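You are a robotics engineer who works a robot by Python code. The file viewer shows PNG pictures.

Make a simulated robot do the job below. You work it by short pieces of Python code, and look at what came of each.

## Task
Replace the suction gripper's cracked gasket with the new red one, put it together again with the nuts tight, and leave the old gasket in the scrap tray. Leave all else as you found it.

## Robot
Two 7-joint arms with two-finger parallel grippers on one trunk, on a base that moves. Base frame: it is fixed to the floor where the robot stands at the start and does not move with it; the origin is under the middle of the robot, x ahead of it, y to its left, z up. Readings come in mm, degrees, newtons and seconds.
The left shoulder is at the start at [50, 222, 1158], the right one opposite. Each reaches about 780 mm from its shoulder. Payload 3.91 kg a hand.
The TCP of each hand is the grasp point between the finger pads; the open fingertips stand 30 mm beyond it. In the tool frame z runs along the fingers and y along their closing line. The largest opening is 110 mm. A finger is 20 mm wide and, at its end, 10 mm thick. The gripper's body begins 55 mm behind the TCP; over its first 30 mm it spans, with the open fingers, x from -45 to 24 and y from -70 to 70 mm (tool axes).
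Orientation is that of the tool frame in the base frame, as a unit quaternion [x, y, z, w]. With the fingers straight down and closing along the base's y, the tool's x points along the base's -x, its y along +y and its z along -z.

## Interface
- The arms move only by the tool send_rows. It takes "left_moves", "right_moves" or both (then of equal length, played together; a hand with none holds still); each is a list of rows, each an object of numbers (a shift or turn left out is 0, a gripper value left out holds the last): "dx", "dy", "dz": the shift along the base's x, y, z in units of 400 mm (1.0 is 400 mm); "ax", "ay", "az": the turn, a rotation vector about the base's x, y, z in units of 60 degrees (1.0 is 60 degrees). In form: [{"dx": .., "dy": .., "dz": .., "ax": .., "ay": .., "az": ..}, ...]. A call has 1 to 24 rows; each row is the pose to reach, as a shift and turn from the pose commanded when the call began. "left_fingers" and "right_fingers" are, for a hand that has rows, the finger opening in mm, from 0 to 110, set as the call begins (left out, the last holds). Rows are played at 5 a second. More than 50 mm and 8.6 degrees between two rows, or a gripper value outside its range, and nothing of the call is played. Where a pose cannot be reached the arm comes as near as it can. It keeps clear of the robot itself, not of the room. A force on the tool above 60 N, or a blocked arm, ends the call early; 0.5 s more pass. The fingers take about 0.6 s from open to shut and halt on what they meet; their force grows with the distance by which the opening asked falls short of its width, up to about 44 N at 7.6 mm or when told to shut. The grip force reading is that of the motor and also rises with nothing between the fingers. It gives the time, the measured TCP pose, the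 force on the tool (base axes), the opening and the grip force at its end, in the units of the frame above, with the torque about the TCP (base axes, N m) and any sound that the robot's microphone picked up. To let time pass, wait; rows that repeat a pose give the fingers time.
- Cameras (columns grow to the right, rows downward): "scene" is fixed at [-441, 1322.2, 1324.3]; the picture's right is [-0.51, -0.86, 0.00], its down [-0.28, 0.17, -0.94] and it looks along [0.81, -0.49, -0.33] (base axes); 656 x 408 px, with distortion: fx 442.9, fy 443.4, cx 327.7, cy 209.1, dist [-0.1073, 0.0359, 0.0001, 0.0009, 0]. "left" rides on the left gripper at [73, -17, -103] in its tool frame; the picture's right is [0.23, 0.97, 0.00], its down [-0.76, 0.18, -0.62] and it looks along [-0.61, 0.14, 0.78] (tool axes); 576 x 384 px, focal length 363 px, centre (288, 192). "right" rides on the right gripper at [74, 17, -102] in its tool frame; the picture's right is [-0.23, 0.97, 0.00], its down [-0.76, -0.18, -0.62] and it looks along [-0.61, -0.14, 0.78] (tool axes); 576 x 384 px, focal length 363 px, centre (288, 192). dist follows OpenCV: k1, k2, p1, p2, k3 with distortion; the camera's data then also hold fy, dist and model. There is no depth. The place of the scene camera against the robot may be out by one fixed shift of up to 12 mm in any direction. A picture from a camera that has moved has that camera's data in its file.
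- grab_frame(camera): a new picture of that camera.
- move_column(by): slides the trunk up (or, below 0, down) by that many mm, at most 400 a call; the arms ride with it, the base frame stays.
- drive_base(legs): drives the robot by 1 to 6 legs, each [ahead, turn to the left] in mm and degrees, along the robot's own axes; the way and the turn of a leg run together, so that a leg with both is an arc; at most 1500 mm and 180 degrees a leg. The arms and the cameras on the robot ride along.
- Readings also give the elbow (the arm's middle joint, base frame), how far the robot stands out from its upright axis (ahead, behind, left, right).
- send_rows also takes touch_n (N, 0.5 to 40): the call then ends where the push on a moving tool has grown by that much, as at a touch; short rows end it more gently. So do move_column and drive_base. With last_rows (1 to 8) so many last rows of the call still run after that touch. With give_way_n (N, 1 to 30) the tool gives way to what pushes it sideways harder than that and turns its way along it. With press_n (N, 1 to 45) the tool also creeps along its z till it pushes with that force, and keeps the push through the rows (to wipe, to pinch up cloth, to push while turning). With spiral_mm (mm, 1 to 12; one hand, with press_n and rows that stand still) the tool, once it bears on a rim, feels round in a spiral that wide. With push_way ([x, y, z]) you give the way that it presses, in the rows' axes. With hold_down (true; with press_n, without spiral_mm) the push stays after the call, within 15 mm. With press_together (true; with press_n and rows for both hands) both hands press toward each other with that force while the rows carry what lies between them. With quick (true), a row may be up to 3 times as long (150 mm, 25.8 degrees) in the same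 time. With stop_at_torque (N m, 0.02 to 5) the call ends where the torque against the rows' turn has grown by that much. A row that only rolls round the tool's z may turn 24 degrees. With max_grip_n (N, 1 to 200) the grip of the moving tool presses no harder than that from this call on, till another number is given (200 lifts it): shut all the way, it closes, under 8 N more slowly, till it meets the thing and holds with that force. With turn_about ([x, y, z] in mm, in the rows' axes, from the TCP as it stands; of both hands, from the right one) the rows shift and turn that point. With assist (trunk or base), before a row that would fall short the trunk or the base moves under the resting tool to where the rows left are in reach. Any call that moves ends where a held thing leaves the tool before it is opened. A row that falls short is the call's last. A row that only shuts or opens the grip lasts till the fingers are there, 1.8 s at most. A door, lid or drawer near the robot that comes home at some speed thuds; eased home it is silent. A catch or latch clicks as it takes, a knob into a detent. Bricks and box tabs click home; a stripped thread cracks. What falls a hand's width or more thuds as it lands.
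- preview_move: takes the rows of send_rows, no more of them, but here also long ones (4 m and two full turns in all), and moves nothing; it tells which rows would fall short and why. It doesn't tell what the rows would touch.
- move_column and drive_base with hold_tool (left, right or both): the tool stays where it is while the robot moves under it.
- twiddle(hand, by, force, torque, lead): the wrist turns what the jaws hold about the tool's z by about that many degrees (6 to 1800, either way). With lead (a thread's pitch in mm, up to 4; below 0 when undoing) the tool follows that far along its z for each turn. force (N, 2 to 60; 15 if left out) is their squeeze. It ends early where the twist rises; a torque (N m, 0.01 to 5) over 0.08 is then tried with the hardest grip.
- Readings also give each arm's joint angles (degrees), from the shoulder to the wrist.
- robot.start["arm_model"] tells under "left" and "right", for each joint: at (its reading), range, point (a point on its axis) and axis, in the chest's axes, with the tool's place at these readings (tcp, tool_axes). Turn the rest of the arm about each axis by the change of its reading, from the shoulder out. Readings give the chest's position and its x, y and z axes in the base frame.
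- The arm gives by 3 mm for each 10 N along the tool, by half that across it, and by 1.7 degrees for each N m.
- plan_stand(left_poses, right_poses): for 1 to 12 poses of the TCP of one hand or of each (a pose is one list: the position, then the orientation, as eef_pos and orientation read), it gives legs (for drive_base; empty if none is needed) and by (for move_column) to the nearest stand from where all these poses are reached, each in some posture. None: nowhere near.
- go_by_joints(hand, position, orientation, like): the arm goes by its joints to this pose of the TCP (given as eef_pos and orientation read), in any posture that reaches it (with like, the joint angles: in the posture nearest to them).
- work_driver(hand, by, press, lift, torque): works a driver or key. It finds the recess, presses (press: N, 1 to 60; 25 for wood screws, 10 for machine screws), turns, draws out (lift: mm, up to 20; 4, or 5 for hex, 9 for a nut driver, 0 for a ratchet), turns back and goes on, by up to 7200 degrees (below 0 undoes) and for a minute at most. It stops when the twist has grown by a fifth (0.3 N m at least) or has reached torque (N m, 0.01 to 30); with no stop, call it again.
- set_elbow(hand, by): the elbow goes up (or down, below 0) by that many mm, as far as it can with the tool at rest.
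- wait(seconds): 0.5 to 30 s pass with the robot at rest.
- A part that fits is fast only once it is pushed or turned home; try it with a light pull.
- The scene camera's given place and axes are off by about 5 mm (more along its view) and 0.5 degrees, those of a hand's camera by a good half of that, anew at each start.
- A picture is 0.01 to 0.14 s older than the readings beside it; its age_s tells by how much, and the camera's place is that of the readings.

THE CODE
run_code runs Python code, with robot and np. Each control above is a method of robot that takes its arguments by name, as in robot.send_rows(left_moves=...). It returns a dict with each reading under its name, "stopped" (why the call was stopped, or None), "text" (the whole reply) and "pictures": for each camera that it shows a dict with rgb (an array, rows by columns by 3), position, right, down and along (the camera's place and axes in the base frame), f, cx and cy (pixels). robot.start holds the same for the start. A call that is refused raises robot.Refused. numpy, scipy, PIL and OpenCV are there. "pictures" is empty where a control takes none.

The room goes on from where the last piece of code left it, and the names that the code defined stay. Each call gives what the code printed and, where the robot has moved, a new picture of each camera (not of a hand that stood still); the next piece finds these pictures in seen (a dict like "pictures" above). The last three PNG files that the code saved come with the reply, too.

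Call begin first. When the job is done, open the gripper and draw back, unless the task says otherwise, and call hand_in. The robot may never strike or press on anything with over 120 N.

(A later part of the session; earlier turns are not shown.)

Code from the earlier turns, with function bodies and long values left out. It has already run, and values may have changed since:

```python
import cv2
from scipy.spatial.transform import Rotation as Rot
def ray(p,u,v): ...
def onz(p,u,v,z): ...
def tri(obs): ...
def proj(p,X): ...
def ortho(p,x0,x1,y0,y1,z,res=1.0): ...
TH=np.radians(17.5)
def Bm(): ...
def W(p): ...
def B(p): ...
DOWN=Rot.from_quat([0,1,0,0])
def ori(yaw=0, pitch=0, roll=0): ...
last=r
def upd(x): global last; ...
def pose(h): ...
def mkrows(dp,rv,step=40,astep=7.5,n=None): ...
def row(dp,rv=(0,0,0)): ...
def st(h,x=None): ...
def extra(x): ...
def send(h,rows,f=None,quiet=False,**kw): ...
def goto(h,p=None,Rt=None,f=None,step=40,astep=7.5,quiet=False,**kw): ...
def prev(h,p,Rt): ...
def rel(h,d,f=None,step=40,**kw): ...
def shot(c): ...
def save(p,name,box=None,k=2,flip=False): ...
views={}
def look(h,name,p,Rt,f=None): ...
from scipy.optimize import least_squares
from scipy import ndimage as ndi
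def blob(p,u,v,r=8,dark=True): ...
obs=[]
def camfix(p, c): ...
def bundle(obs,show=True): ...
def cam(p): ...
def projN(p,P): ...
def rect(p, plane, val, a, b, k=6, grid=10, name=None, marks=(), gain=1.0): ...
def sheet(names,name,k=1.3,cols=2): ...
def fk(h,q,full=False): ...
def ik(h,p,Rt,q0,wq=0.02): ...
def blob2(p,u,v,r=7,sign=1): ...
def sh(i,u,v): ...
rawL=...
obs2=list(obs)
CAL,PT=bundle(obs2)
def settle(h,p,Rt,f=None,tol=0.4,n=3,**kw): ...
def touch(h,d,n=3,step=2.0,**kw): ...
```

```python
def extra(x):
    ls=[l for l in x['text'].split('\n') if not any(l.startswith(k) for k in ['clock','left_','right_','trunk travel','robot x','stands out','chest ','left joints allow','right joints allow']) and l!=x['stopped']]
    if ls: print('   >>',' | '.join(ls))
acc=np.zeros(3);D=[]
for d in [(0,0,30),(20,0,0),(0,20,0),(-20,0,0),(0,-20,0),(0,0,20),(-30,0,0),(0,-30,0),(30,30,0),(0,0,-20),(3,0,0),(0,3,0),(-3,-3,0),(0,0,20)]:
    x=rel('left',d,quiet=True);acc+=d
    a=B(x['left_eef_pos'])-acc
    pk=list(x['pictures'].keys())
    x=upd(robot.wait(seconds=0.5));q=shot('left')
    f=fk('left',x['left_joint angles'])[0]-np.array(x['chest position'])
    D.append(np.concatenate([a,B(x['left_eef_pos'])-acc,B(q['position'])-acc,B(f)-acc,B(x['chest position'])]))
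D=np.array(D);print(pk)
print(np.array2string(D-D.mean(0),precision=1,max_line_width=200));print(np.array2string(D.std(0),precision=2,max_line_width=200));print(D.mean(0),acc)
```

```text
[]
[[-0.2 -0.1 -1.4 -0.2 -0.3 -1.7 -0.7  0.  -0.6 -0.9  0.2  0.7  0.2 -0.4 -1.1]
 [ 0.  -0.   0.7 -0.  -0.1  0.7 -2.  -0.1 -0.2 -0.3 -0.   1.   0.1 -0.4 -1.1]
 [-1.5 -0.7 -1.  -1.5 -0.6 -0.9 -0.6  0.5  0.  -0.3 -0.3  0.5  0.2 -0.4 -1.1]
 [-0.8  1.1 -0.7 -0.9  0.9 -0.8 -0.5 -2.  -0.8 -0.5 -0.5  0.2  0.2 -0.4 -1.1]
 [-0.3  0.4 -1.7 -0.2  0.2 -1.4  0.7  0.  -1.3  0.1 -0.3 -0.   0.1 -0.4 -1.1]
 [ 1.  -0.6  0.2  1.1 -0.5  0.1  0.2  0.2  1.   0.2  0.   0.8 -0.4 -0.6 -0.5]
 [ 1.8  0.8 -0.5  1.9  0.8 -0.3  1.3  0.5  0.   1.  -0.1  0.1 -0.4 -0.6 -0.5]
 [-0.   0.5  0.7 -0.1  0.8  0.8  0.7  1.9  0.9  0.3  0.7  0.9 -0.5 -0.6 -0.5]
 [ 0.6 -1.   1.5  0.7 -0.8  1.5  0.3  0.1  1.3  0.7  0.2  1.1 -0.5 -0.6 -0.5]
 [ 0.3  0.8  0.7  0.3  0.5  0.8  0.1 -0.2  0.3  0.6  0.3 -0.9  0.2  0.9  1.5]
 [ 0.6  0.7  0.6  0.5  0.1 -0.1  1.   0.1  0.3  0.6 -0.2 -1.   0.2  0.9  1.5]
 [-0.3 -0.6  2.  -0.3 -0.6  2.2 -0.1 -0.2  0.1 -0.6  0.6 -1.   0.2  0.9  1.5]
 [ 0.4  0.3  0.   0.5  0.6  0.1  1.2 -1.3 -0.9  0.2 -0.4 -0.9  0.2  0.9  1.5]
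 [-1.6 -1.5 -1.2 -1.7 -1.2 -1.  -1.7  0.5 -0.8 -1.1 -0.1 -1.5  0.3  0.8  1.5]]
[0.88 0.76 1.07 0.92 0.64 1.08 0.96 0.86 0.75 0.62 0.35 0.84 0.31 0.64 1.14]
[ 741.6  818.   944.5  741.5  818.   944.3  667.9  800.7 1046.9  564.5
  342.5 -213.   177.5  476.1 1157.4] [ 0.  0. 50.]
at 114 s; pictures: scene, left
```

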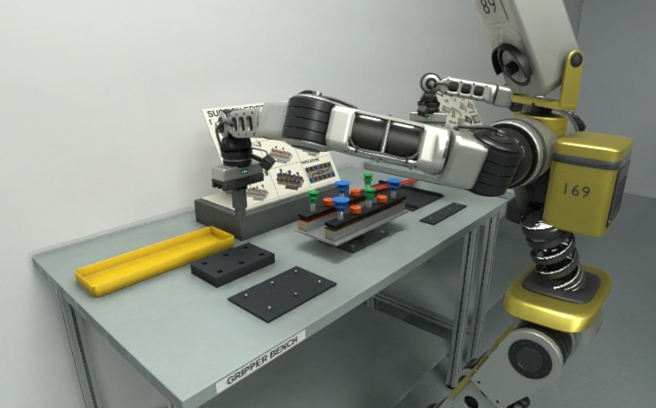

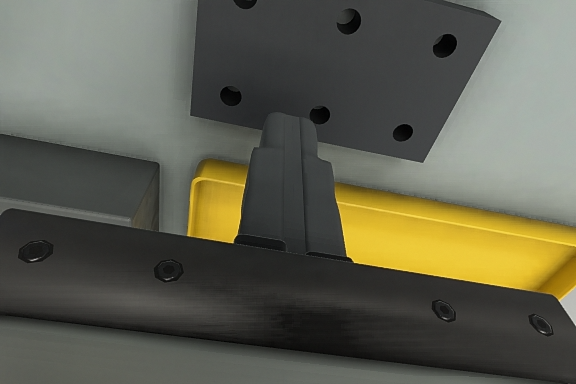

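```python
TR={}
def reset_tr(h):
    p,Rr=np.array(last[h+'_eef_pos'],float),Rot.from_quat(last[h+'_orientation'])
    TR[h]=dict(p=p,R=Rr,C=np.eye(3)*0.81,Cr=np.eye(3)*0.04,lm=p.copy())
reset_tr('right');reset_tr('left')
TR['left']['p']=W([741.6,818.0,994.4]);TR['left']['C']=np.eye(3)*0.06
INN=[]
def meas(h,p,Rr=None,sig=0.9):
    T=TR[h];K=T['C']@np.linalg.inv(T['C']+np.eye(3)*sig**2);e=p-T['p']
    if e@np.linalg.inv(T['C']+np.eye(3)*sig**2)@e>25:
        print('   !! track jump',h,B(e));T['C']=T['C']+np.outer(e,e)+np.eye(3)*.3;K=T['C']@np.linalg.inv(T['C']+np.eye(3)*sig**2)
    INN.append(B(e))
    T['p']=T['p']+K@e;T['C']=(np.eye(3)-K)@T['C']
    if Rr is not None:
        e=np.degrees((Rr*T['R'].inv()).as_rotvec())
        if np.linalg.norm(e)>1.2: print('   !! rot jump',e);T['Cr']=T['Cr']+np.outer(e,e)*4
        K=T['Cr']@np.linalg.inv(T['Cr']+np.eye(3)*0.04)
        T['R']=Rot.from_rotvec(np.radians(K@e))*T['R'];T['Cr']=(np.eye(3)-K)@T['Cr']
def mpose(h): return np.array(last[h+'_eef_pos'],float),Rot.from_quat(last[h+'_orientation'])
def pose(h): return TR[h]['p'].copy(),TR[h]['R']
def comp(h):
    F=np.array(last[h+'_contact_force']);z=TR[h]['R'].as_matrix()[:,2]
    if np.linalg.norm(F)<2: return np.zeros(3),0
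    return 0.15*F+0.15*(F@z)*z,np.linalg.norm(F)
def track(h,rows,x,kw):
    T=TR[h];r_=rows[-1]
    d=np.array([r_['dx'],r_['dy'],r_['dz']])*400;rv=np.array([r_['ax'],r_['ay'],r_['az']])*60
    L_=np.linalg.norm(d);A_=np.linalg.norm(rv)
    pm,Rm=mpose(h);c,Fn=comp(h)
    odd=any(k in kw for k in ('press_n','give_way_n','spiral_mm','assist','turn_about','last_rows')) or 'out of reach' in x['text'] or (x['stopped'] and 'by as much as was asked' not in x['stopped'])
    if odd:
        if 'press_n' in kw and 'spiral_mm' not in kw and 'give_way_n' not in kw and not x['stopped']:
            z=T['R'].as_matrix()[:,2];T['p']=T['p']+d;T['R']=Rot.from_rotvec(np.radians(rv))*T['R'];T['C']=T['C']+np.outer(z,z)*1e4
            meas(h,pm-c,None,0.9+0.1*Fn)
        else:
            reset_tr(h);TR[h]['p']-=c;TR[h]['C']*=2
        return
    T['p']=T['p']+d;T['R']=Rot.from_rotvec(np.radians(rv))*T['R']
    T['C']=T['C']+np.eye(3)*((0.0015*L_)**2+(0.003*A_)**2+0.001);T['Cr']=T['Cr']+np.eye(3)*((0.0002*L_)**2+(0.001*A_)**2+1e-5)
    if x['stopped']:
        T['C']=T['C']+np.outer(d,d)*4;T['Cr']=T['Cr']+np.outer(rv,rv)*4
    if x['stopped'] or (np.linalg.norm(pm-T['lm'])>0.8 and Fn<3):
        meas(h,pm-c,Rm if Fn<3 or A_>0 else None,0.9+0.1*Fn);T['lm']=pm
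def st(h,x=None):
    x=x or last
    p=B(x[h+'_eef_pos']);Rr=TR[h]['R']
    e=(Rot.from_euler('z',-np.degrees(TH),degrees=True)*Rr*DOWN.inv()).as_euler('ZYX',degrees=True)*[1,-1,1]
    print(h[0].upper(),'cmd',B(TR[h]['p']),'meas',p,'ypr',e,'F',B(x[h+'_contact_force']),'M',np.array2string(B(x[h+'_moment']),precision=2),'w',x[h+'_grip_width'],'gf',x[h+'_finger_force'],('STOP: '+x['stopped'][:110]) if x['stopped'] else '')
def send(h,rows,f=None,quiet=False,**kw):
    a={h+'_moves':rows}
    if f is not None: a[h+'_fingers']=f
    x=upd(robot.send_rows(**a,**kw));track(h,rows,x,kw)
    if not quiet: st(h)
    extra(x)
    return x
def wait(t=0.5,h=None):
    x=upd(robot.wait(seconds=t));extra(x)
    if h: st(h)
    return x
MOUNT={}
for h in ('left','right'):
    qs=[q for q in views.values() if q['hand']==h]
    t=np.mean([q['R'].as_matrix().T@(q['position']-q['tcp']) for q in qs],0)
    M=Rot.from_matrix([q['R'].as_matrix().T@np.array([q['right'],q['down'],q['along']]).T for q in qs]).mean()
    MOUNT[h]=(t,M);print(h,t,M.as_matrix().T.round(3).tolist())
MOUNT['left']=(np.array([73.5,-17.3,-102.6]),MOUNT['left'][1]);MOUNT['right']=(np.array([73.5,17.2,-102.5]),MOUNT['right'][1])
def snap(h,name=None,free=True):
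    q=shot(h);t,M=MOUNT[h]
    if free and np.linalg.norm(last[h+'_contact_force'])<3 and np.linalg.norm(q['position']-TR[h].get('lc',0))>0.8:
        meas(h,q['position']-TR[h]['R'].apply(t),Rot.from_matrix(np.array([q['right'],q['down'],q['along']]).T)*M.inv());TR[h]['lc']=q['position'].copy()
    p,Rr=pose(h);A=(Rr*M).as_matrix()
    q=dict(q,position=p+Rr.apply(t),right=A[:,0],down=A[:,1],along=A[:,2],tcp=p,R=Rr,hand=h)
    if name: views[name]=q
    return q
def look(h,name,p,Rt,f=None):
    goto(h,p,Rt,f=f,quiet=True);wait(0.5);q=snap(h,name);st(h);return q
def settle(h,p,Rt,f=None,**kw):
    goto(h,p,Rt,f=f,quiet=True,**kw);wait(0.5);snap(h)
    p0,R0=pose(h);e=W(p)-p0
    if np.linalg.norm(e)>8: print('FAR',e)
    elif np.linalg.norm(e)>0.2 or np.degrees((Rt*R0.inv()).magnitude())>0.1: send(h,[row(e,(Rt*R0.inv()).as_rotvec())],quiet=True)
    st(h)
INN.clear()
goto('left',[700,800,1060],ori(0,0),f=110)
look('left','m1',[660,780,1060],ori(90,0));look('left','m2',[600,790,1050],ori(45,0));look('left','m3',[520,830,1030],ori(0,0));look('left','m4',[660,850,1030],ori(-40,0))
goto('left',[620,760,1100],ori(-40,0),quiet=True)
look('left','m5',[600,620,1090],ori(-50,0));look('left','m6',[560,540,1100],ori(0,0));look('left','m7',[590,430,1090],ori(50,0));look('left','m8',[630,500,1100],ori(120,0))
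print(np.array(INN).T)
```

```text
left [  73.9  -17.5 -103. ] [[0.227, 0.974, 0.0], [-0.762, 0.178, -0.623], [-0.607, 0.141, 0.782]]
right [  73.2   17.1 -102.6] [[-0.228, 0.974, -0.0], [-0.761, -0.178, -0.624], [-0.607, -0.142, 0.782]]
L cmd [ 699.9  800.  1060.2] meas [ 698.9  799.7 1062. ] ypr [-0.  -0.  -0.2] F [-0.6  0.7 -0.8] M [-0.02 -0.04  0.02] w 109.7 gf 0.0 
L cmd [ 659.6  779.8 1060.4] meas [ 658.8  779.7 1061.3] ypr [90.1  0.1 -0.1] F [ 0.3  0.7 -0.8] M [0.02 0.03 0.  ] w 109.7 gf 0.1 
L cmd [ 600.1  789.9 1049.8] meas [ 601.2  789.3 1049.5] ypr [44.9 -0.1  0.1] F [0.  1.4 0.2] M [ 0.02 -0.02  0.01] w 109.7 gf 0.1 
L cmd [ 519.9  830.  1030.3] meas [ 519.8  830.6 1030.9] ypr [-0.  0. -0.] F [-0.4 -0.3  0.7] M [ 0.01 -0.   -0.01] w 109.7 gf 0.2 
L cmd [ 659.8  850.  1029.6] meas [ 659.3  850.1 1028.7] ypr [-40.   -0.   -0.1] F [-0.4 -0.1  0.6] M [ 0.02  0.02 -0.01] w 109.7 gf 0.0 
L cmd [ 600.   619.7 1090.1] meas [ 600.1  618.7 1090.6] ypr [-50.   -0.1   0.1] F [-0.4  0.  -0.3] M [-0.01  0.03  0.01] w 109.7 gf 0.0 
L cmd [ 560.3  539.8 1099.8] meas [ 560.6  539.9 1100.2] ypr [0. 0. 0.] F [ 0.6 -0.1  0. ] M [ 0.03  0.01 -0.01] w 109.7 gf 0.0 
L cmd [ 590.   430.2 1090.1] meas [ 589.8  430.8 1089.3] ypr [49.9  0.   0. ] F [0.4 0.9 0.5] M [-0.02  0.04  0.02] w 109.7 gf 0.0 
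L cmd [ 629.8  499.8 1100.4] meas [ 629.6  500.1 1100.5] ypr [120.   0.  -0.] F [-0.3 -0.2  0. ] M [-0.05 -0.03  0.02] w 109.7 gf 0.0 
[[-1.1 -1.3 -1.8  0.9 -0.4 -0.2 -0.9 -0.2 -0.9 -0.   0.4 -0.3  1.5  0.
  -0.1  0.  -0.4 -0.5]
 [-0.3 -0.4 -1.3 -0.7 -0.3  0.5 -0.7  0.1 -0.3  0.8 -1.6 -0.3 -0.3 -1.3
   1.   0.5  0.  -1.1]
 [ 2.   1.2  1.3 -0.7 -0.8  1.   1.3 -1.4 -0.9 -1.6  0.2  0.6 -0.9 -0.6
  -0.9  1.5  0.9  1.5]]
at 136 s; pictures: scene, left
```

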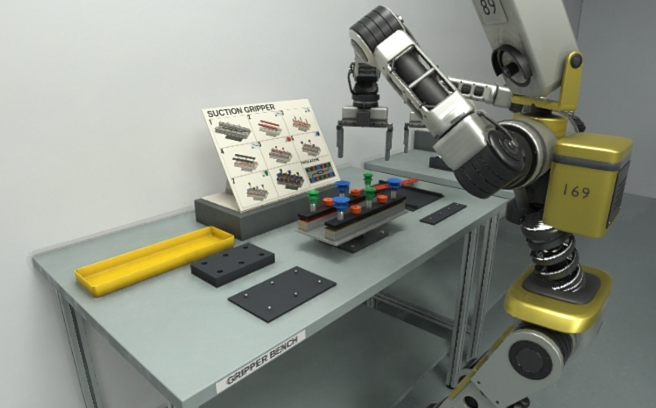

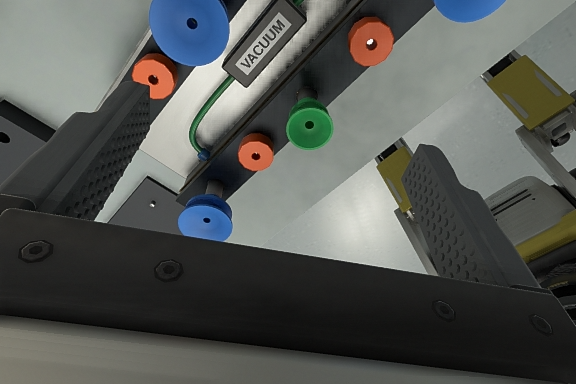

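```python
goto('left',[600,800,1120],ori(0,0))
look('right','n1',[600,200,1020],ori(-90,0));look('right','n2',[540,200,1000],ori(-30,0));look('right','n3',[500,180,1000],ori(10,0))
goto('right',[540,300,1100],ori(20,0),quiet=True)
look('right','n4',[590,400,1090],ori(50,0));look('right','n5',[560,480,1100],ori(0,0));look('right','n6',[600,560,1090],ori(-50,0));look('right','n7',[630,540,1100],ori(-110,0));look('right','n8',[660,470,1100],ori(-160,0))
def fingermask(h):
    m=np.zeros((384,576),np.uint8)
    if h=='left': pl=[[(0,175),(75,105),(125,72),(158,80),(158,140),(105,218),(440,265),(395,180),(412,135),(445,140),(500,195),(576,280),(576,384),(0,384)]]
    else: pl=[[(0,285),(75,195),(125,140),(155,140),(175,185),(130,280),(470,228),(418,135),(420,78),(460,74),(576,165),(576,384),(0,384)]]
    cv2.fillPoly(m,[np.array(p) for p in pl],1);return m
FM={h:fingermask(h) for h in ('left','right')}
def auto(vns,names):
    out=[]
    for vn in vns:
        q=cam(vn)
        for n in names:
            u,v=proj(q,PT[n]);d=np.linalg.norm(PT[n]-q['position'])
            if not(12<u<564 and 12<v<370) or FM[q['hand']][int(v)-6:int(v)+7,int(u)-6:int(u)+7].any() or d>330: continue
            rr=int(363/d*{'A':3,'F':3,'P':3,'N':3,'H':6}[n[0]]+4)
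            b=blob(views[vn],u,v,rr) if n[0] in 'AF' else blob2(views[vn],u,v,rr,-1 if n[0]=='H' else 1)
            if b and np.hypot(b[0]-u,b[1]-v)<3.5: out.append((vn,n,b[0],b[1]))
    return out
newv=['m%d'%i for i in range(1,9)]+['n%d'%i for i in range(1,9)]
obs3=auto(newv,list(PT))
def bundle2(obs,sig):
    pn=sorted({o[1] for o in obs});hs=['left','right'];vn=sorted({o[0] for o in obs})
    idx={v:[i for i,o in enumerate(obs) if o[0]==v] for v in vn};uv=np.array([o[2:] for o in obs]);pi=np.array([pn.index(o[1]) for o in obs])
    def res(z):
        C={h:z[7*i:7*i+7] for i,h in enumerate(hs)};E=z[14:14+6*len(vn)].reshape(-1,6);X=z[14+6*len(vn):].reshape(-1,3)
        rr=np.zeros_like(uv)
        for j,v in enumerate(vn):
            c=C[views[v]['hand']].copy();c[:6]+=E[j]
            rr[idx[v]]=np.array(projN(camfix(views[v],c),X[pi[idx[v]]])).T-uv[idx[v]]
        return np.concatenate([rr.ravel()/0.25]+[C[h]/[3,3,3,.4,.4,.4,.1] for h in hs]+[E[j]/np.repeat(sig(v),3) for j,v in enumerate(vn)])
    sol=least_squares(res,np.concatenate([CAL['left'],CAL['right'],np.zeros(6*len(vn)),np.ravel([PT[n] for n in pn])]),loss='soft_l1',f_scale=1.5,max_nfev=25)
    z=sol.x;C={h:z[7*i:7*i+7] for i,h in enumerate(hs)};E=z[14:14+6*len(vn)].reshape(-1,6);X=z[14+6*len(vn):].reshape(-1,3)
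    for h in hs: print(h,np.array2string(C[h],precision=2))
    print('rms',np.sqrt((res(z)[:2*len(obs)]**2).mean())*.25)
    for j,v in enumerate(vn): print(v,len(idx[v]),np.array2string(E[j],precision=2))
    for n,x in zip(pn,X): print(n,B(x))
    return C,dict(zip(pn,X))
CAL,PT=bundle2(obs2+obs3,lambda v:(0.45,0.08) if v[0] in 'mn' else (0.9,0.2))
P={k:B(v) for k,v in PT.items()}
```

```text
L cmd [ 600.   799.6 1119.9] meas [ 600.1  798.8 1119.7] ypr [-0.   0.1 -0.1] F [ 0.1 -0.9  0.1] M [0.01 0.02 0.05] w 109.7 gf 0.2 
R cmd [ 599.9  199.5 1019.8] meas [ 600.   200.  1020.4] ypr [-90.   -0.    0.1] F [-1.1  0.9  0.1] M [-0.    0.02 -0.01] w 110.0 gf 0.0 
R cmd [ 540.   200.3 1000.2] meas [540.5 200.5 999.9] ypr [-30.    0.1  -0.1] F [-0.1  0.1  0.3] M [ 0.02  0.03 -0.02] w 110.0 gf 0.1 
R cmd [ 499.7  180.2 1000.2] meas [ 499.1  180.9 1000.6] ypr [ 9.9 -0.  -0.1] F [-0.5 -0.3  0.5] M [ 0.02 -0.02  0.  ] w 110.0 gf 0.0 
R cmd [ 590.   399.9 1089.8] meas [ 589.7  400.4 1089.5] ypr [49.9 -0.   0. ] F [-0.8  0.8  0.2] M [0.02 0.04 0.01] w 110.0 gf 0.0 
R cmd [ 560.   480.  1100.2] meas [ 559.5  479.  1100.5] ypr [-0.  -0.  -0.1] F [-0.6 -0.6  0.1] M [ 0.05  0.02 -0.02] w 110.0 gf 0.0 
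R cmd [ 599.8  560.2 1089.5] meas [ 599.2  561.  1088.4] ypr [-50.   -0.    0.1] F [ 0.1 -0.3 -0.7] M [0.01 0.03 0.  ] w 110.0 gf 0.1 
R cmd [ 630.1  540.1 1100. ] meas [ 630.2  540.1 1100.3] ypr [-109.9   -0.    -0. ] F [-0.  -0.4  0.3] M [-0.01 -0.01 -0.02] w 110.0 gf 0.0 
R cmd [ 660.1  469.9 1100.1] meas [ 660.3  470.4 1099. ] ypr [-160.    -0.    -0.1] F [-0.  -0.4 -0.4] M [ 0.   -0.03 -0.03] w 110.0 gf 0.0 
left [ 0.94  0.61 -2.45  0.06  0.07 -0.02 -0.03]
right [-1.11  2.37  2.56  0.36  0.2   0.18 -0.01]
rms 0.1292188366984515
l1 11 [-0.45  0.48  0.08 -0.04 -0.14 -0.04]
l10 6 [-0.52 -0.15 -0.07  0.01  0.02  0.1 ]
l2 7 [-0.42  0.58  0.51  0.05  0.08 -0.05]
l3 8 [-0.18  0.75  0.53 -0.05  0.03  0.08]
l5 6 [-0.18  0.9   0.69 -0.05  0.12 -0.1 ]
l6 6 [ 0.01  0.49  1.61 -0.04  0.09 -0.04]
l7 6 [ 0.4  -0.55  0.21  0.14  0.11 -0.18]
l8 9 [ 0.13 -0.14 -0.17  0.1  -0.12 -0.06]
l9 10 [ 0.21 -0.16 -0.21  0.02 -0.16  0.03]
m1 3 [ 0.12  0.03 -0.17 -0.02 -0.    0.05]
m2 4 [ 0.18 -0.02  0.23 -0.01  0.05  0.04]
m3 3 [-0.02 -0.02 -0.15  0.01 -0.02 -0.01]
m4 4 [ 0.49 -0.01  0.35  0.02  0.06 -0.1 ]
m5 5 [-0.55  0.2  -0.78 -0.03 -0.06 -0.03]
m6 7 [ 0.19 -0.11 -0.47 -0.03 -0.04 -0.  ]
m7 4 [-0.27 -0.33  0.33  0.03 -0.01  0.04]
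m8 5 [ 0.08 -0.24 -0.31  0.02  0.01  0.04]
n1 2 [ 0.07 -0.01 -0.21  0.01 -0.01 -0.01]
n2 3 [-0.03 -0.14 -0.06  0.02 -0.01  0.03]
n3 4 [-0.08 -0.    0.24 -0.03  0.    0.01]
n4 5 [ 0.22  0.    0.2  -0.01  0.04  0.06]
n5 7 [-0.04  0.21  0.01  0.03 -0.   -0.09]
n6 8 [-0.1   0.01  0.25 -0.04  0.01  0.06]
n7 5 [ 0.21 -0.27 -0.29  0.06  0.03 -0.22]
n8 6 [-0.24  0.26  0.19 -0.06 -0.02  0.03]
r1 11 [ 0.7   0.25  0.08 -0.1   0.02  0.03]
r11 2 [ 0.09 -0.13 -0.6   0.12 -0.04 -0.04]
r2 6 [-0.03  0.66  0.13 -0.09 -0.04 -0.02]
r3 8 [-0.16  0.37 -0.06  0.05 -0.01  0.09]
r5 10 [ 0.21 -0.1  -0.98  0.01 -0.03  0.07]
r6 6 [-0.87 -0.21  0.04  0.09 -0.02  0.08]
r7 6 [-0.04 -0.6  -0.53  0.04 -0.12  0.06]
r9 4 [-0.11 -0.23  0.66  0.08  0.03 -0.13]
A0 [595.6 401.1 994.4]
A1 [595.4 458.8 966.3]
A2 [595.3 516.4 994.7]
A3 [595.  574.1 966.3]
A4 [594.8 631.6 994.5]
F0 [685.7 401.6 994.6]
F1 [685.4 459.3 966.5]
F2 [685.4 516.8 994.5]
F3 [685.  574.4 966.5]
F4 [684.8 631.9 994.8]
H0 [710.3 786.8 874.6]
H1 [710.2 846.9 874.9]
H2 [710.3 907.4 874.2]
H3 [771.  787.1 874.3]
H4 [770.  847.2 875.3]
H5 [771.  907.9 874. ]
N0 [550.9 256.9 861.9]
N1 [551.3 196.9 861.8]
N2 [551.5 136.9 862.1]
N3 [551.9  76.9 861.9]
P0 [533.5 774.9 862.4]
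P1 [533.2 847.2 862. ]
P2 [533.2 919.3 861.9]
P3 [605.8 774.8 862.5]
P4 [605.7 847.  862.3]
P5 [605.7 919.3 862.4]
at 159 s; pictures: scene, right, left
```

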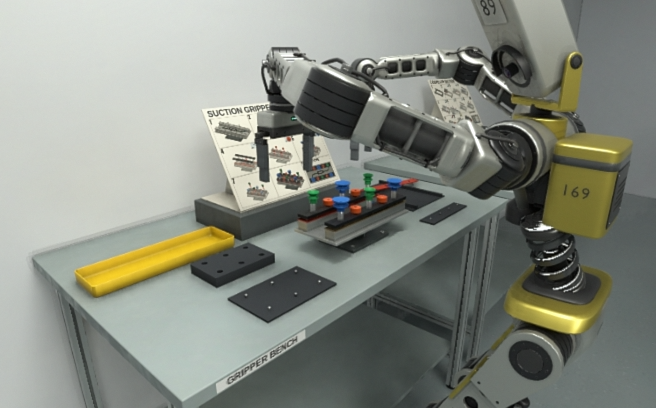

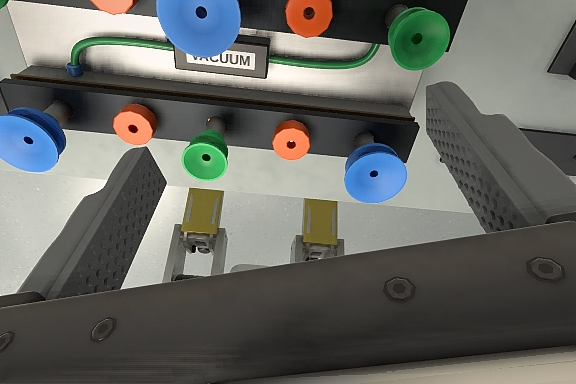

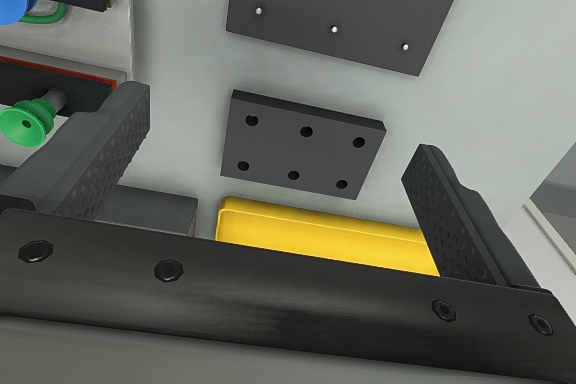

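```python
goto('right',[600,330,1120],ori(-80,0),quiet=True);goto('right',[580,200,1100],ori(0,0))
goto('left',[595,632,1090],ori(0,0),f=64)
settle('left',[594.8,631.6,1050],ori(0,0))
x=touch('left',[0,0,-40],5,4)
q=snap('left');save(q,'a.png',box=(100,0,476,290),k=3,flip=True)
```

```text
R cmd [ 579.7  199.9 1100. ] meas [ 578.9  199.8 1099.9] ypr [ 0.1  0.  -0. ] F [-0.6 -0.2  0.5] M [-0.02  0.04  0.  ] w 110.0 gf 0.2 
L cmd [ 594.3  632.4 1089.9] meas [ 592.6  633.2 1089.6] ypr [-0. -0.  0.] F [-0.7 -0.5 -0.2] M [-0.02  0.01  0.01] w 63.9 gf 0.1 
L cmd [ 594.8  631.5 1050.2] meas [ 594.7  630.9 1051. ] ypr [-0. -0.  0.] F [ 0.5 -0.6  0. ] M [-0.02 -0.   -0.01] w 63.9 gf 0.0 
L cmd [ 594.8  631.4 1009.8] meas [ 595.1  631.2 1007.4] ypr [-0. -0.  0.] F [-0.5 -0.5 -0.1] M [-0.02 -0.    0.05] w 63.9 gf 0.0
at 170 s; pictures: scene, right, left, a.png
```

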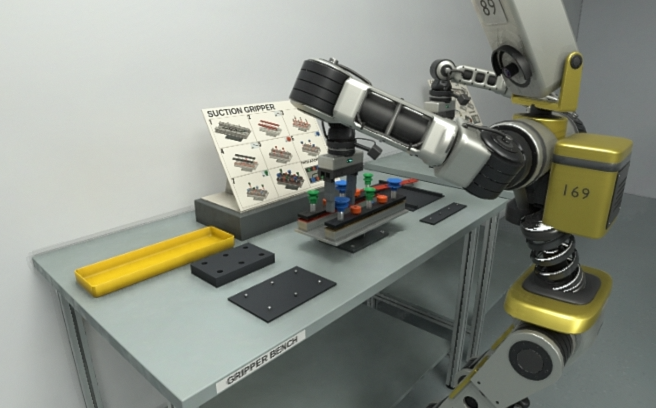

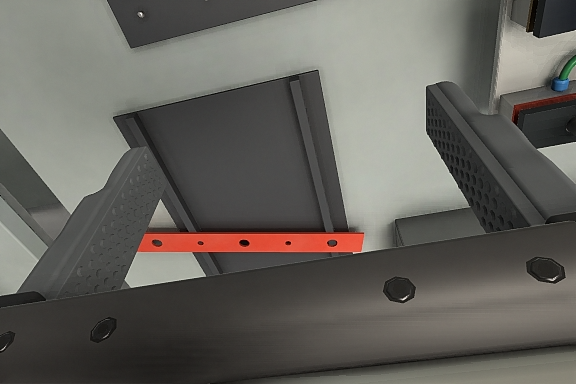

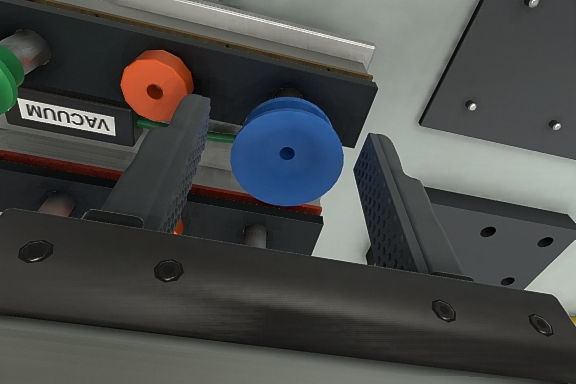

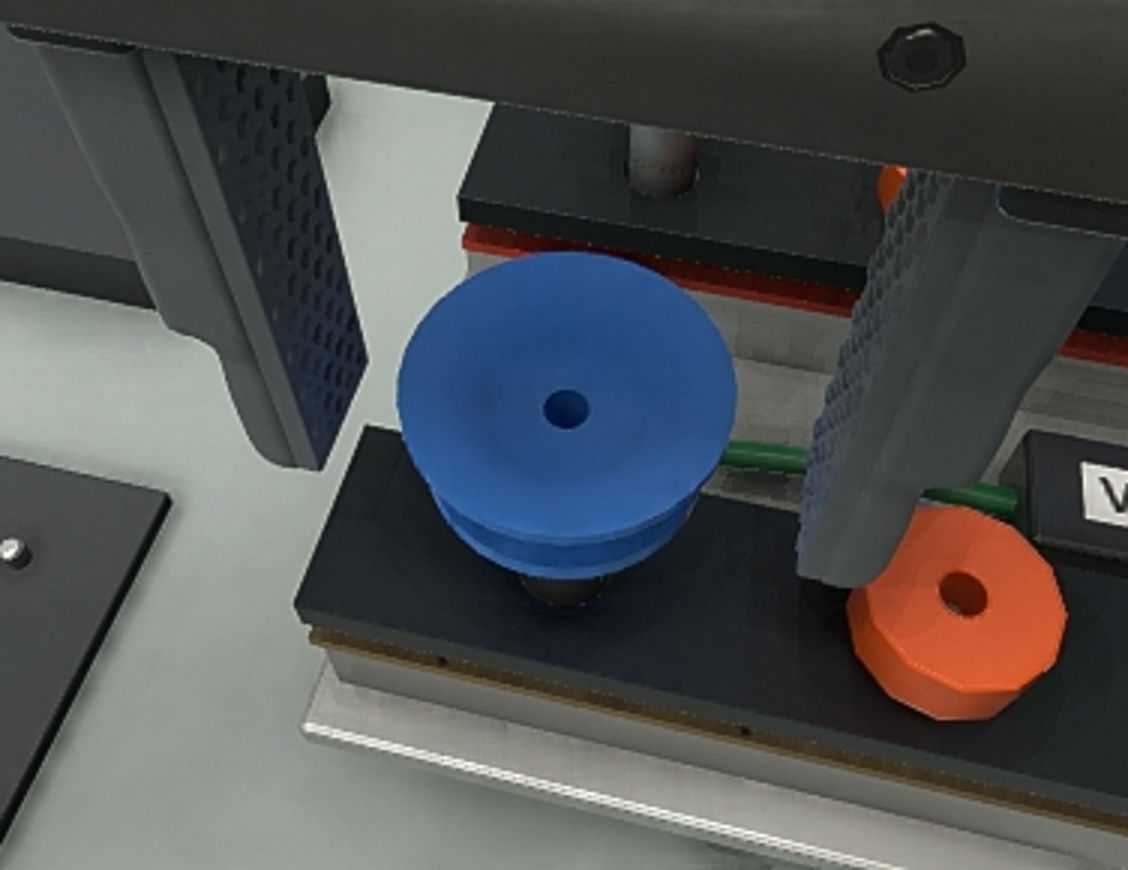

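```python
def hold(h,n=3,f=None,**kw): return send(h,[row([0,0,0])]*n,f,**kw)
def intool(q,u,v,ztool):
    # pixel -> point in tool frame at tool z
    c=cam(q);o,d=ray(c,u,v);Rm=q['R'].as_matrix();o=Rm.T@(o-q['tcp']);d=Rm.T@d
    return o+d*(ztool-o[2])/d[2]
b=blob(q,287,153,13);print(b,intool(q,b[0],b[1],15.3))
x=hold('left',6,0,max_grip_n=30)
q=snap('left','cupA4_grip');b=blob(q,287,153,13);print(b,intool(q,b[0],b[1],15.3))
for i in range(6):
    x=rel('left',[0,0,2])
q=snap('left');save(q,'a.png',box=(100,0,476,290),k=3,flip=True)
```

```text
(np.float64(287.7700449470784), np.float64(152.26460780049297), np.float64(39.187500000000014)) [ 0.4  0.6 15.3]
L cmd [ 595.   631.5 1009.6] meas [ 595.1  631.2 1007.3] ypr [-0. -0.  0.] F [ 0.6  0.2 -0.2] M [-0.01  0.01 -0.02] w 40.2 gf 26.1 
(np.float64(287.9713524317122), np.float64(152.07750388629802), np.float64(27.796296296296287)) [ 0.5  0.6 15.3]
L cmd [ 595.   631.5 1011.6] meas [ 595.2  631.1 1007.3] ypr [-0. -0.  0.] F [-0.5 -0.5 -6.2] M [-0.03 -0.04  0.04] w 40.2 gf 26.1 
L cmd [ 595.2  631.4 1013.7] meas [ 597.1  630.5 1014.8] ypr [-0. -0.  0.] F [-0.6  0.1  0.1] M [0.01 0.03 0.02] w 40.2 gf 25.5 
   >> heard: pop
L cmd [ 595.4  631.4 1015.7] meas [ 596.6  631.1 1015.2] ypr [-0. -0.  0.] F [-0.   0.2 -0.1] M [0.03 0.01 0.03] w 40.2 gf 25.7 
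L cmd [ 595.5  631.4 1017.6] meas [ 596.4  631.2 1016.2] ypr [-0. -0.  0.] F [0.7 0.1 0.7] M [-0.   -0.01  0.  ] w 40.2 gf 25.0 
L cmd [ 595.5  631.3 1019.6] meas [ 595.8  631.2 1019.7] ypr [-0.  -0.1  0. ] F [ 0.   0.7 -1.3] M [-0.03  0.01  0.  ] w 40.2 gf 25.8 
L cmd [ 595.6  631.3 1021.6] meas [ 596.9  631.1 1021.6] ypr [-0.  -0.1  0. ] F [0.5 0.4 0.3] M [-0.    0.02  0.  ] w 40.2 gf 25.3
at 175 s; pictures: scene, left, a.png
```

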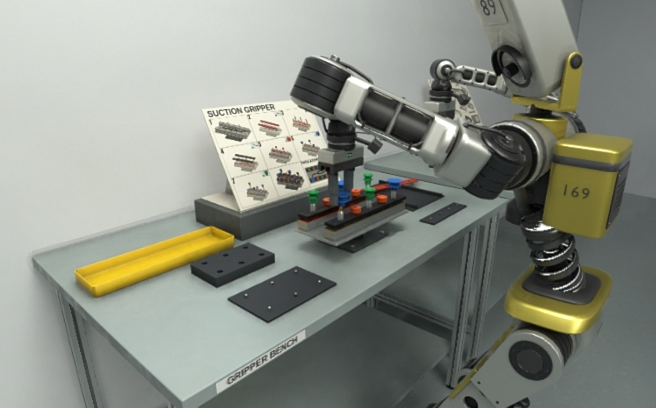

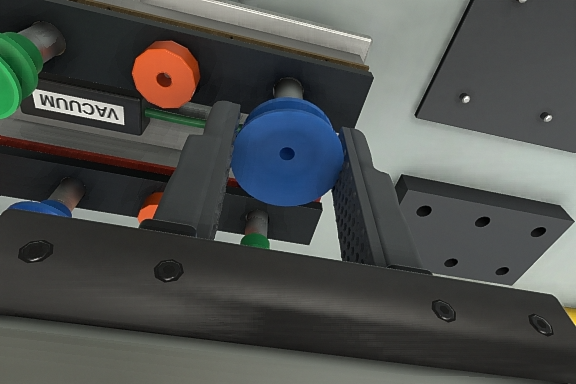

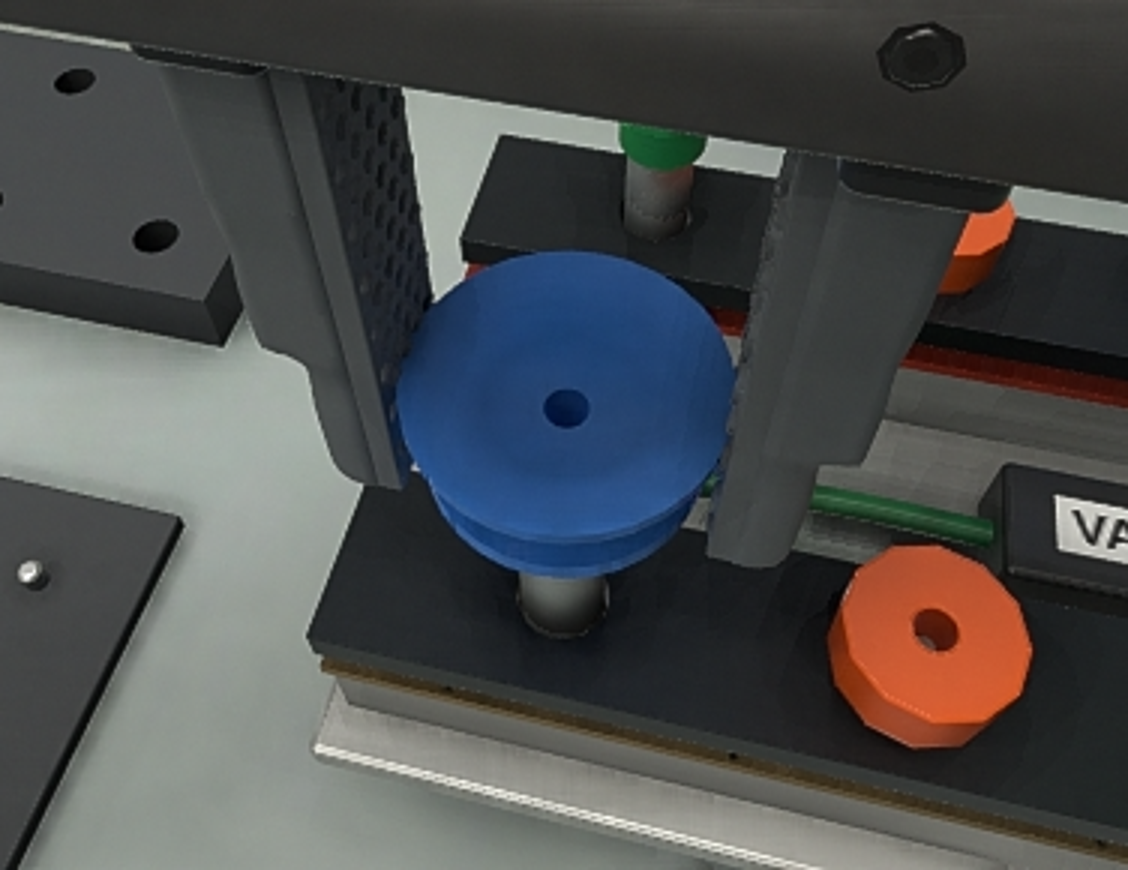

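```python
x=rel('left',[0,0,45],step=15)
goto('left',[606,780,1060],ori(0,0),quiet=True)
goto('left',[606,919,960],ori(0,0),quiet=True)
settle('left',[P['P5'][0]+.3,P['P5'][1]-.3,912],ori(0,0))
q=snap('left');save(q,'a.png',box=(100,0,476,290),k=3,flip=True)
x=touch('left',[0,0,-28],3,1.5)
wait(0.5,'left');q=snap('left');save(q,'b.png',box=(100,0,476,290),k=3,flip=True)
```

```text
L cmd [ 595.7  631.4 1066.6] meas [ 596.6  632.7 1065.7] ypr [-0.  -0.1  0. ] F [-0.4 -0.1 -0.1] M [-0.01  0.    0.01] w 40.2 gf 25.6 
L cmd [605.9 919.  911.9] meas [605.6 918.7 911.5] ypr [ 0. -0.  0.] F [-0.4  0.  -1.5] M [ 0.02  0.   -0.01] w 40.2 gf 25.4 
L cmd [606.1 918.9 892.9] meas [607.7 918.3 892.9] ypr [-0. -0.  0.] F [ 0.1 -0.7 -0.4] M [-0.02 -0.02  0.03] w 40.2 gf 25.7 STOP: stopped in row 15 (left hand): the force on the tool changed by as much as was asked; the commanded pose now l
L cmd [606.1 918.9 892.9] meas [607.6 918.4 892.9] ypr [-0. -0.  0.] F [0.4 0.1 0. ] M [-0.01  0.04 -0.03] w 40.2 gf 25.6
at 184 s; pictures: scene, left, a.png, b.png
```

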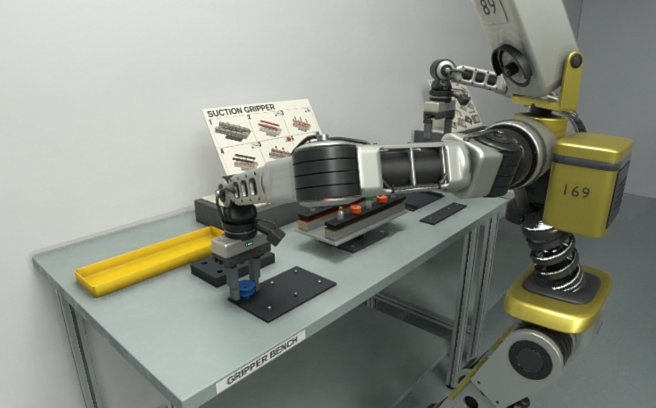

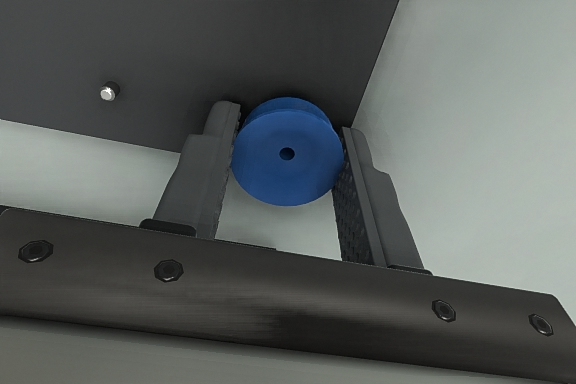

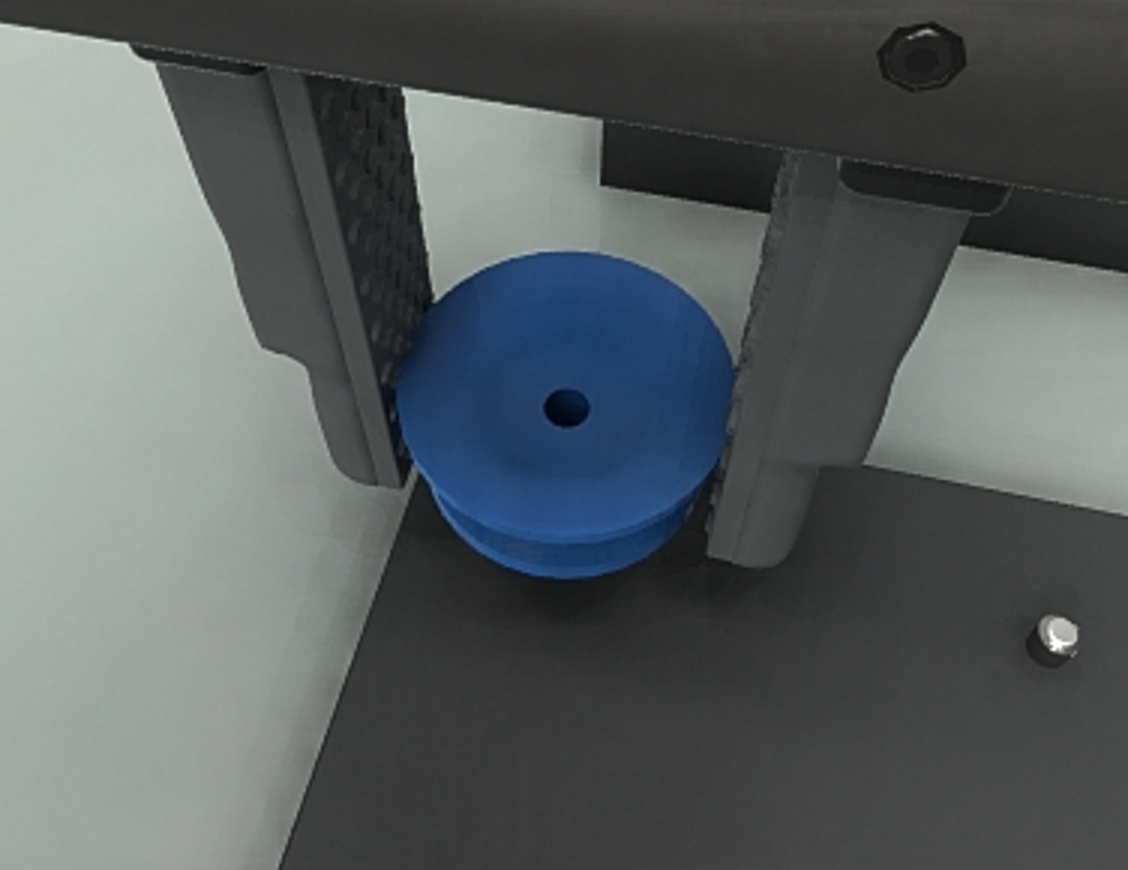

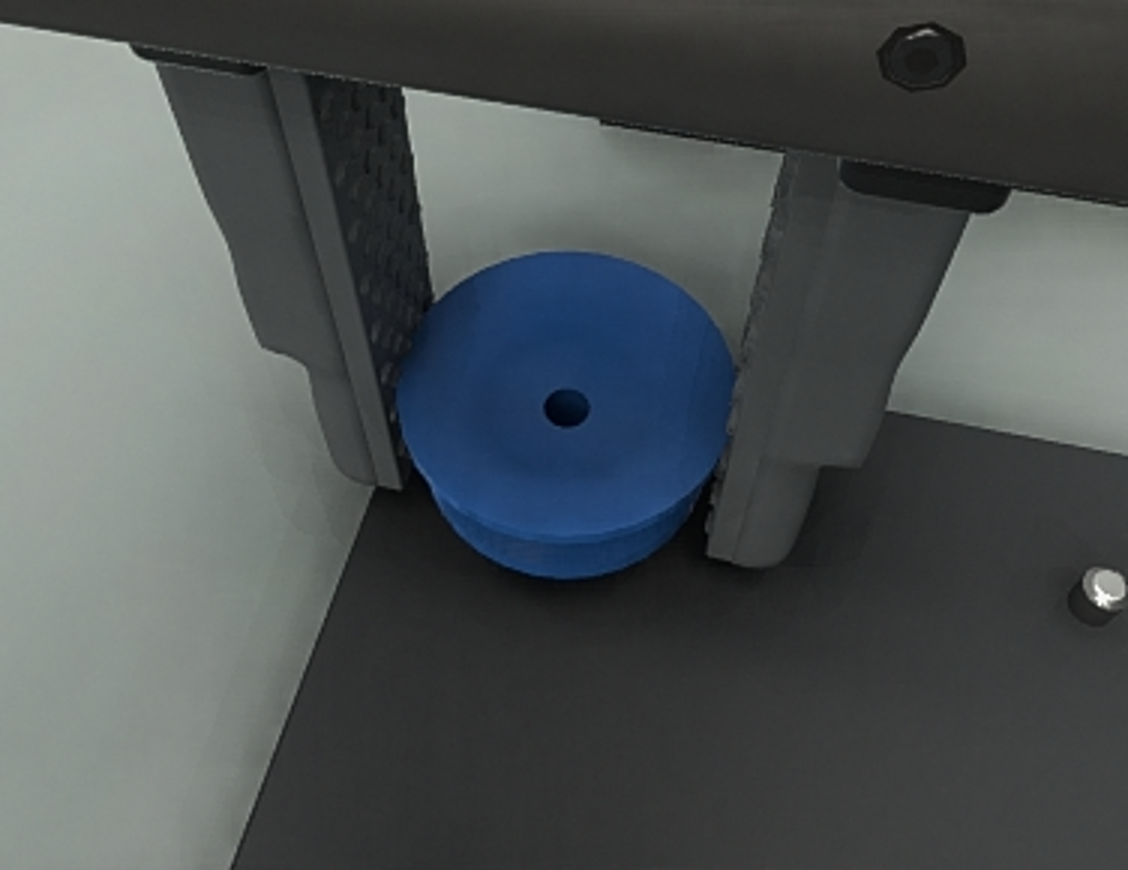

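```python
rect(q,'u',605.7,(830,865),(845,875),k=25,grid=5,name='a.png',gain=1.6)
rect(q,'z',862.4,(830,950),(570,650),k=10,grid=10,name='b.png',gain=1.3,marks=[(P['P4'][1],P['P4'][0])])
```

```text
at 184 s; pictures: a.png, b.png
```

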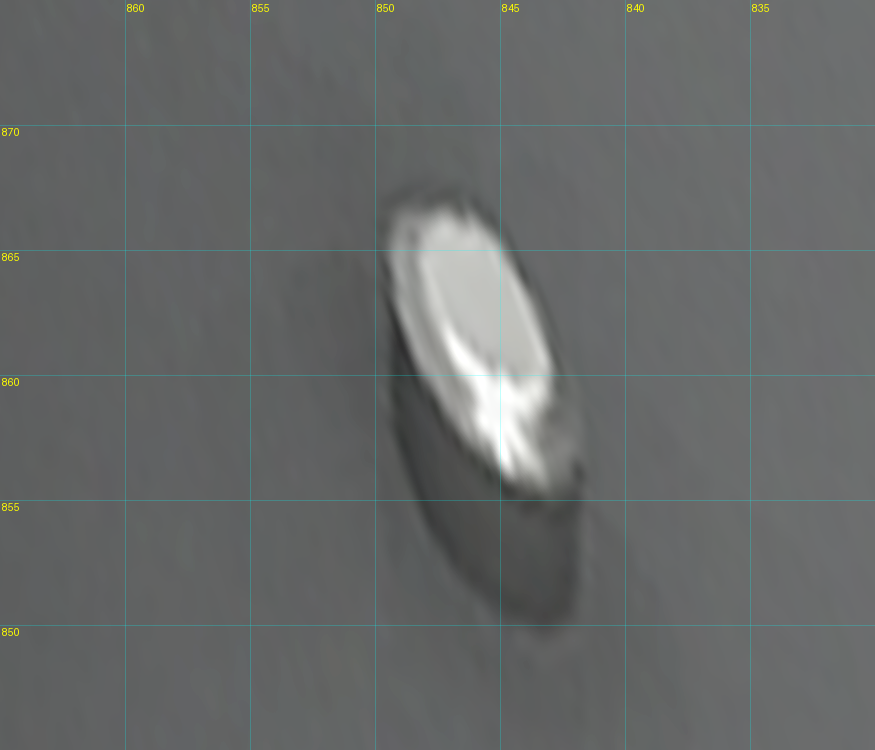

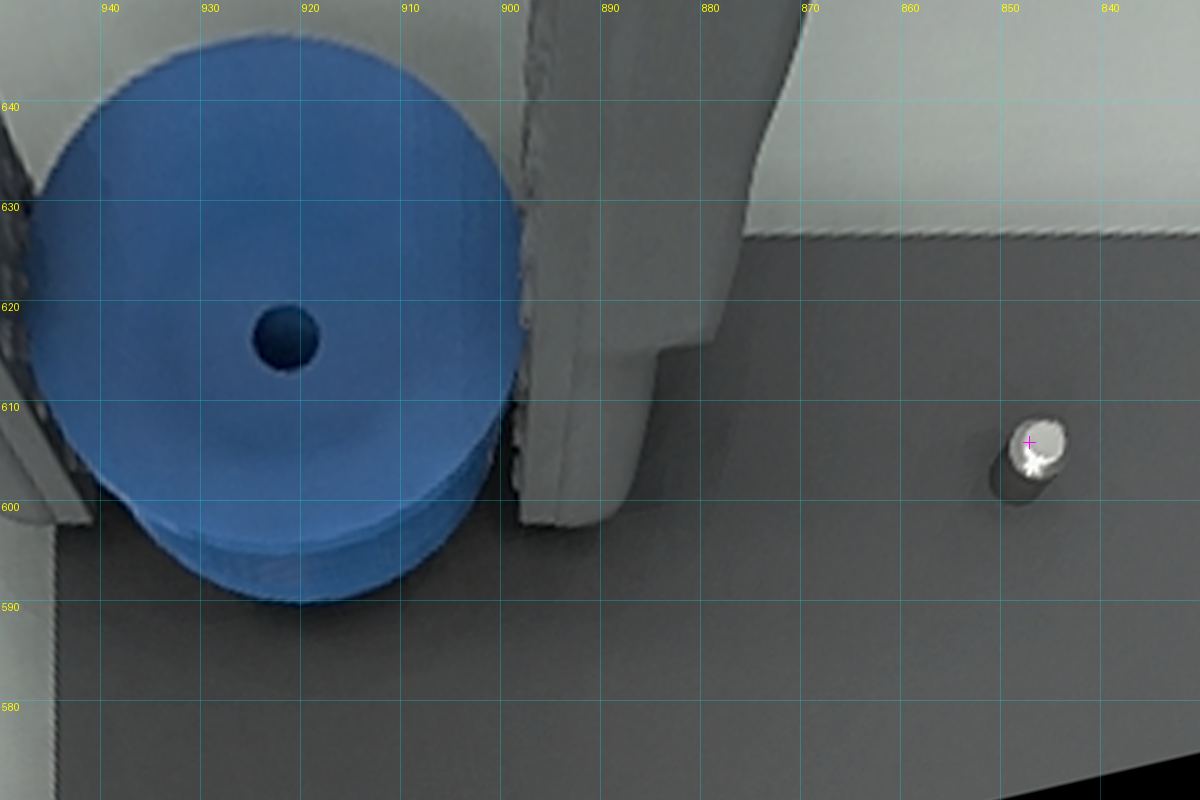

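```python
PARK={'A4':B(TR['left']['p'])}
x=hold('left',3,60)
x=rel('left',[0,0,50],step=15)
q=snap('left');save(q,'a.png',box=(100,0,476,290),k=2,flip=True)
goto('left',[600,800,1065],ori(0,0),quiet=True)
def pull_cup(n,f):
    goto('left',[P[n][0],P[n][1],1065],ori(0,0),f=f,quiet=True)
    settle('left',[P[n][0],P[n][1],1045],ori(0,0))
    x=touch('left',[0,0,-35],5,4)
    if x['stopped']: return
    x=hold('left',6,0,max_grip_n=30)
    q=snap('left','cup%s_grip'%n);b=blob(q,287,153,13);print(b,intool(q,b[0],b[1],15.3))
    x=send('left',mkrows(W([0,0,12]),np.zeros(3),1.5),touch_n=30)
    if x['stopped']: return
    x=rel('left',[0,0,45],step=15)
    q=snap('left');b=blob(q,287,153,13);print(b,intool(q,b[0],b[1],15.3))
pull_cup('A2',50)
```

```text
L cmd [606.3 919.  893.4] meas [607.5 918.4 892.9] ypr [-0.  -0.1 -0. ] F [ 0.8 -1.  -0.4] M [-0.06  0.03 -0.01] w 60.3 gf 0.0 
L cmd [606.4 918.8 943.1] meas [607.2 917.2 942.6] ypr [-0.  -0.1 -0. ] F [-0.7  0.7  0. ] M [-0.03 -0.   -0.01] w 60.3 gf 0.1 
L cmd [ 595.4  516.5 1044.9] meas [ 596.   517.  1044.4] ypr [ 0. -0.  0.] F [-0.6 -0.3 -0.4] M [0.01 0.01 0.03] w 50.2 gf 0.1 
L cmd [ 595.4  516.6 1010. ] meas [ 595.5  517.4 1010.5] ypr [ 0. -0.  0.] F [-0.3  0.1 -0.3] M [ 0.02 -0.01 -0.01] w 50.2 gf 0.2 
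L cmd [ 595.4  516.6 1010. ] meas [ 595.6  517.1 1010.4] ypr [ 0. -0.  0.] F [-0.2  0.1 -0.8] M [ 0.01  0.01 -0.02] w 28.2 gf 25.8 
(np.float64(287.6660516605166), np.float64(148.9829335793358), np.float64(20.84615384615385)) [ 1.8  0.2 15.3]
L cmd [ 595.4  516.7 1022. ] meas [ 596.2  516.7 1021.6] ypr [0.1 0.  0. ] F [-0.3  0.3  0. ] M [0.   0.01 0.02] w 28.2 gf 26.2 
   >> heard: pop
L cmd [ 595.6  516.6 1067.2] meas [ 597.3  515.9 1068.8] ypr [0.1 0.  0. ] F [-0.5  0.1  0.1] M [-0.    0.02  0.02] w 28.2 gf 25.7 
(np.float64(287.08605395518975), np.float64(149.89986282578874), np.float64(118.85869565217392)) [ 1.4  0.1 15.3]
at 199 s; pictures: scene, left, a.png
```

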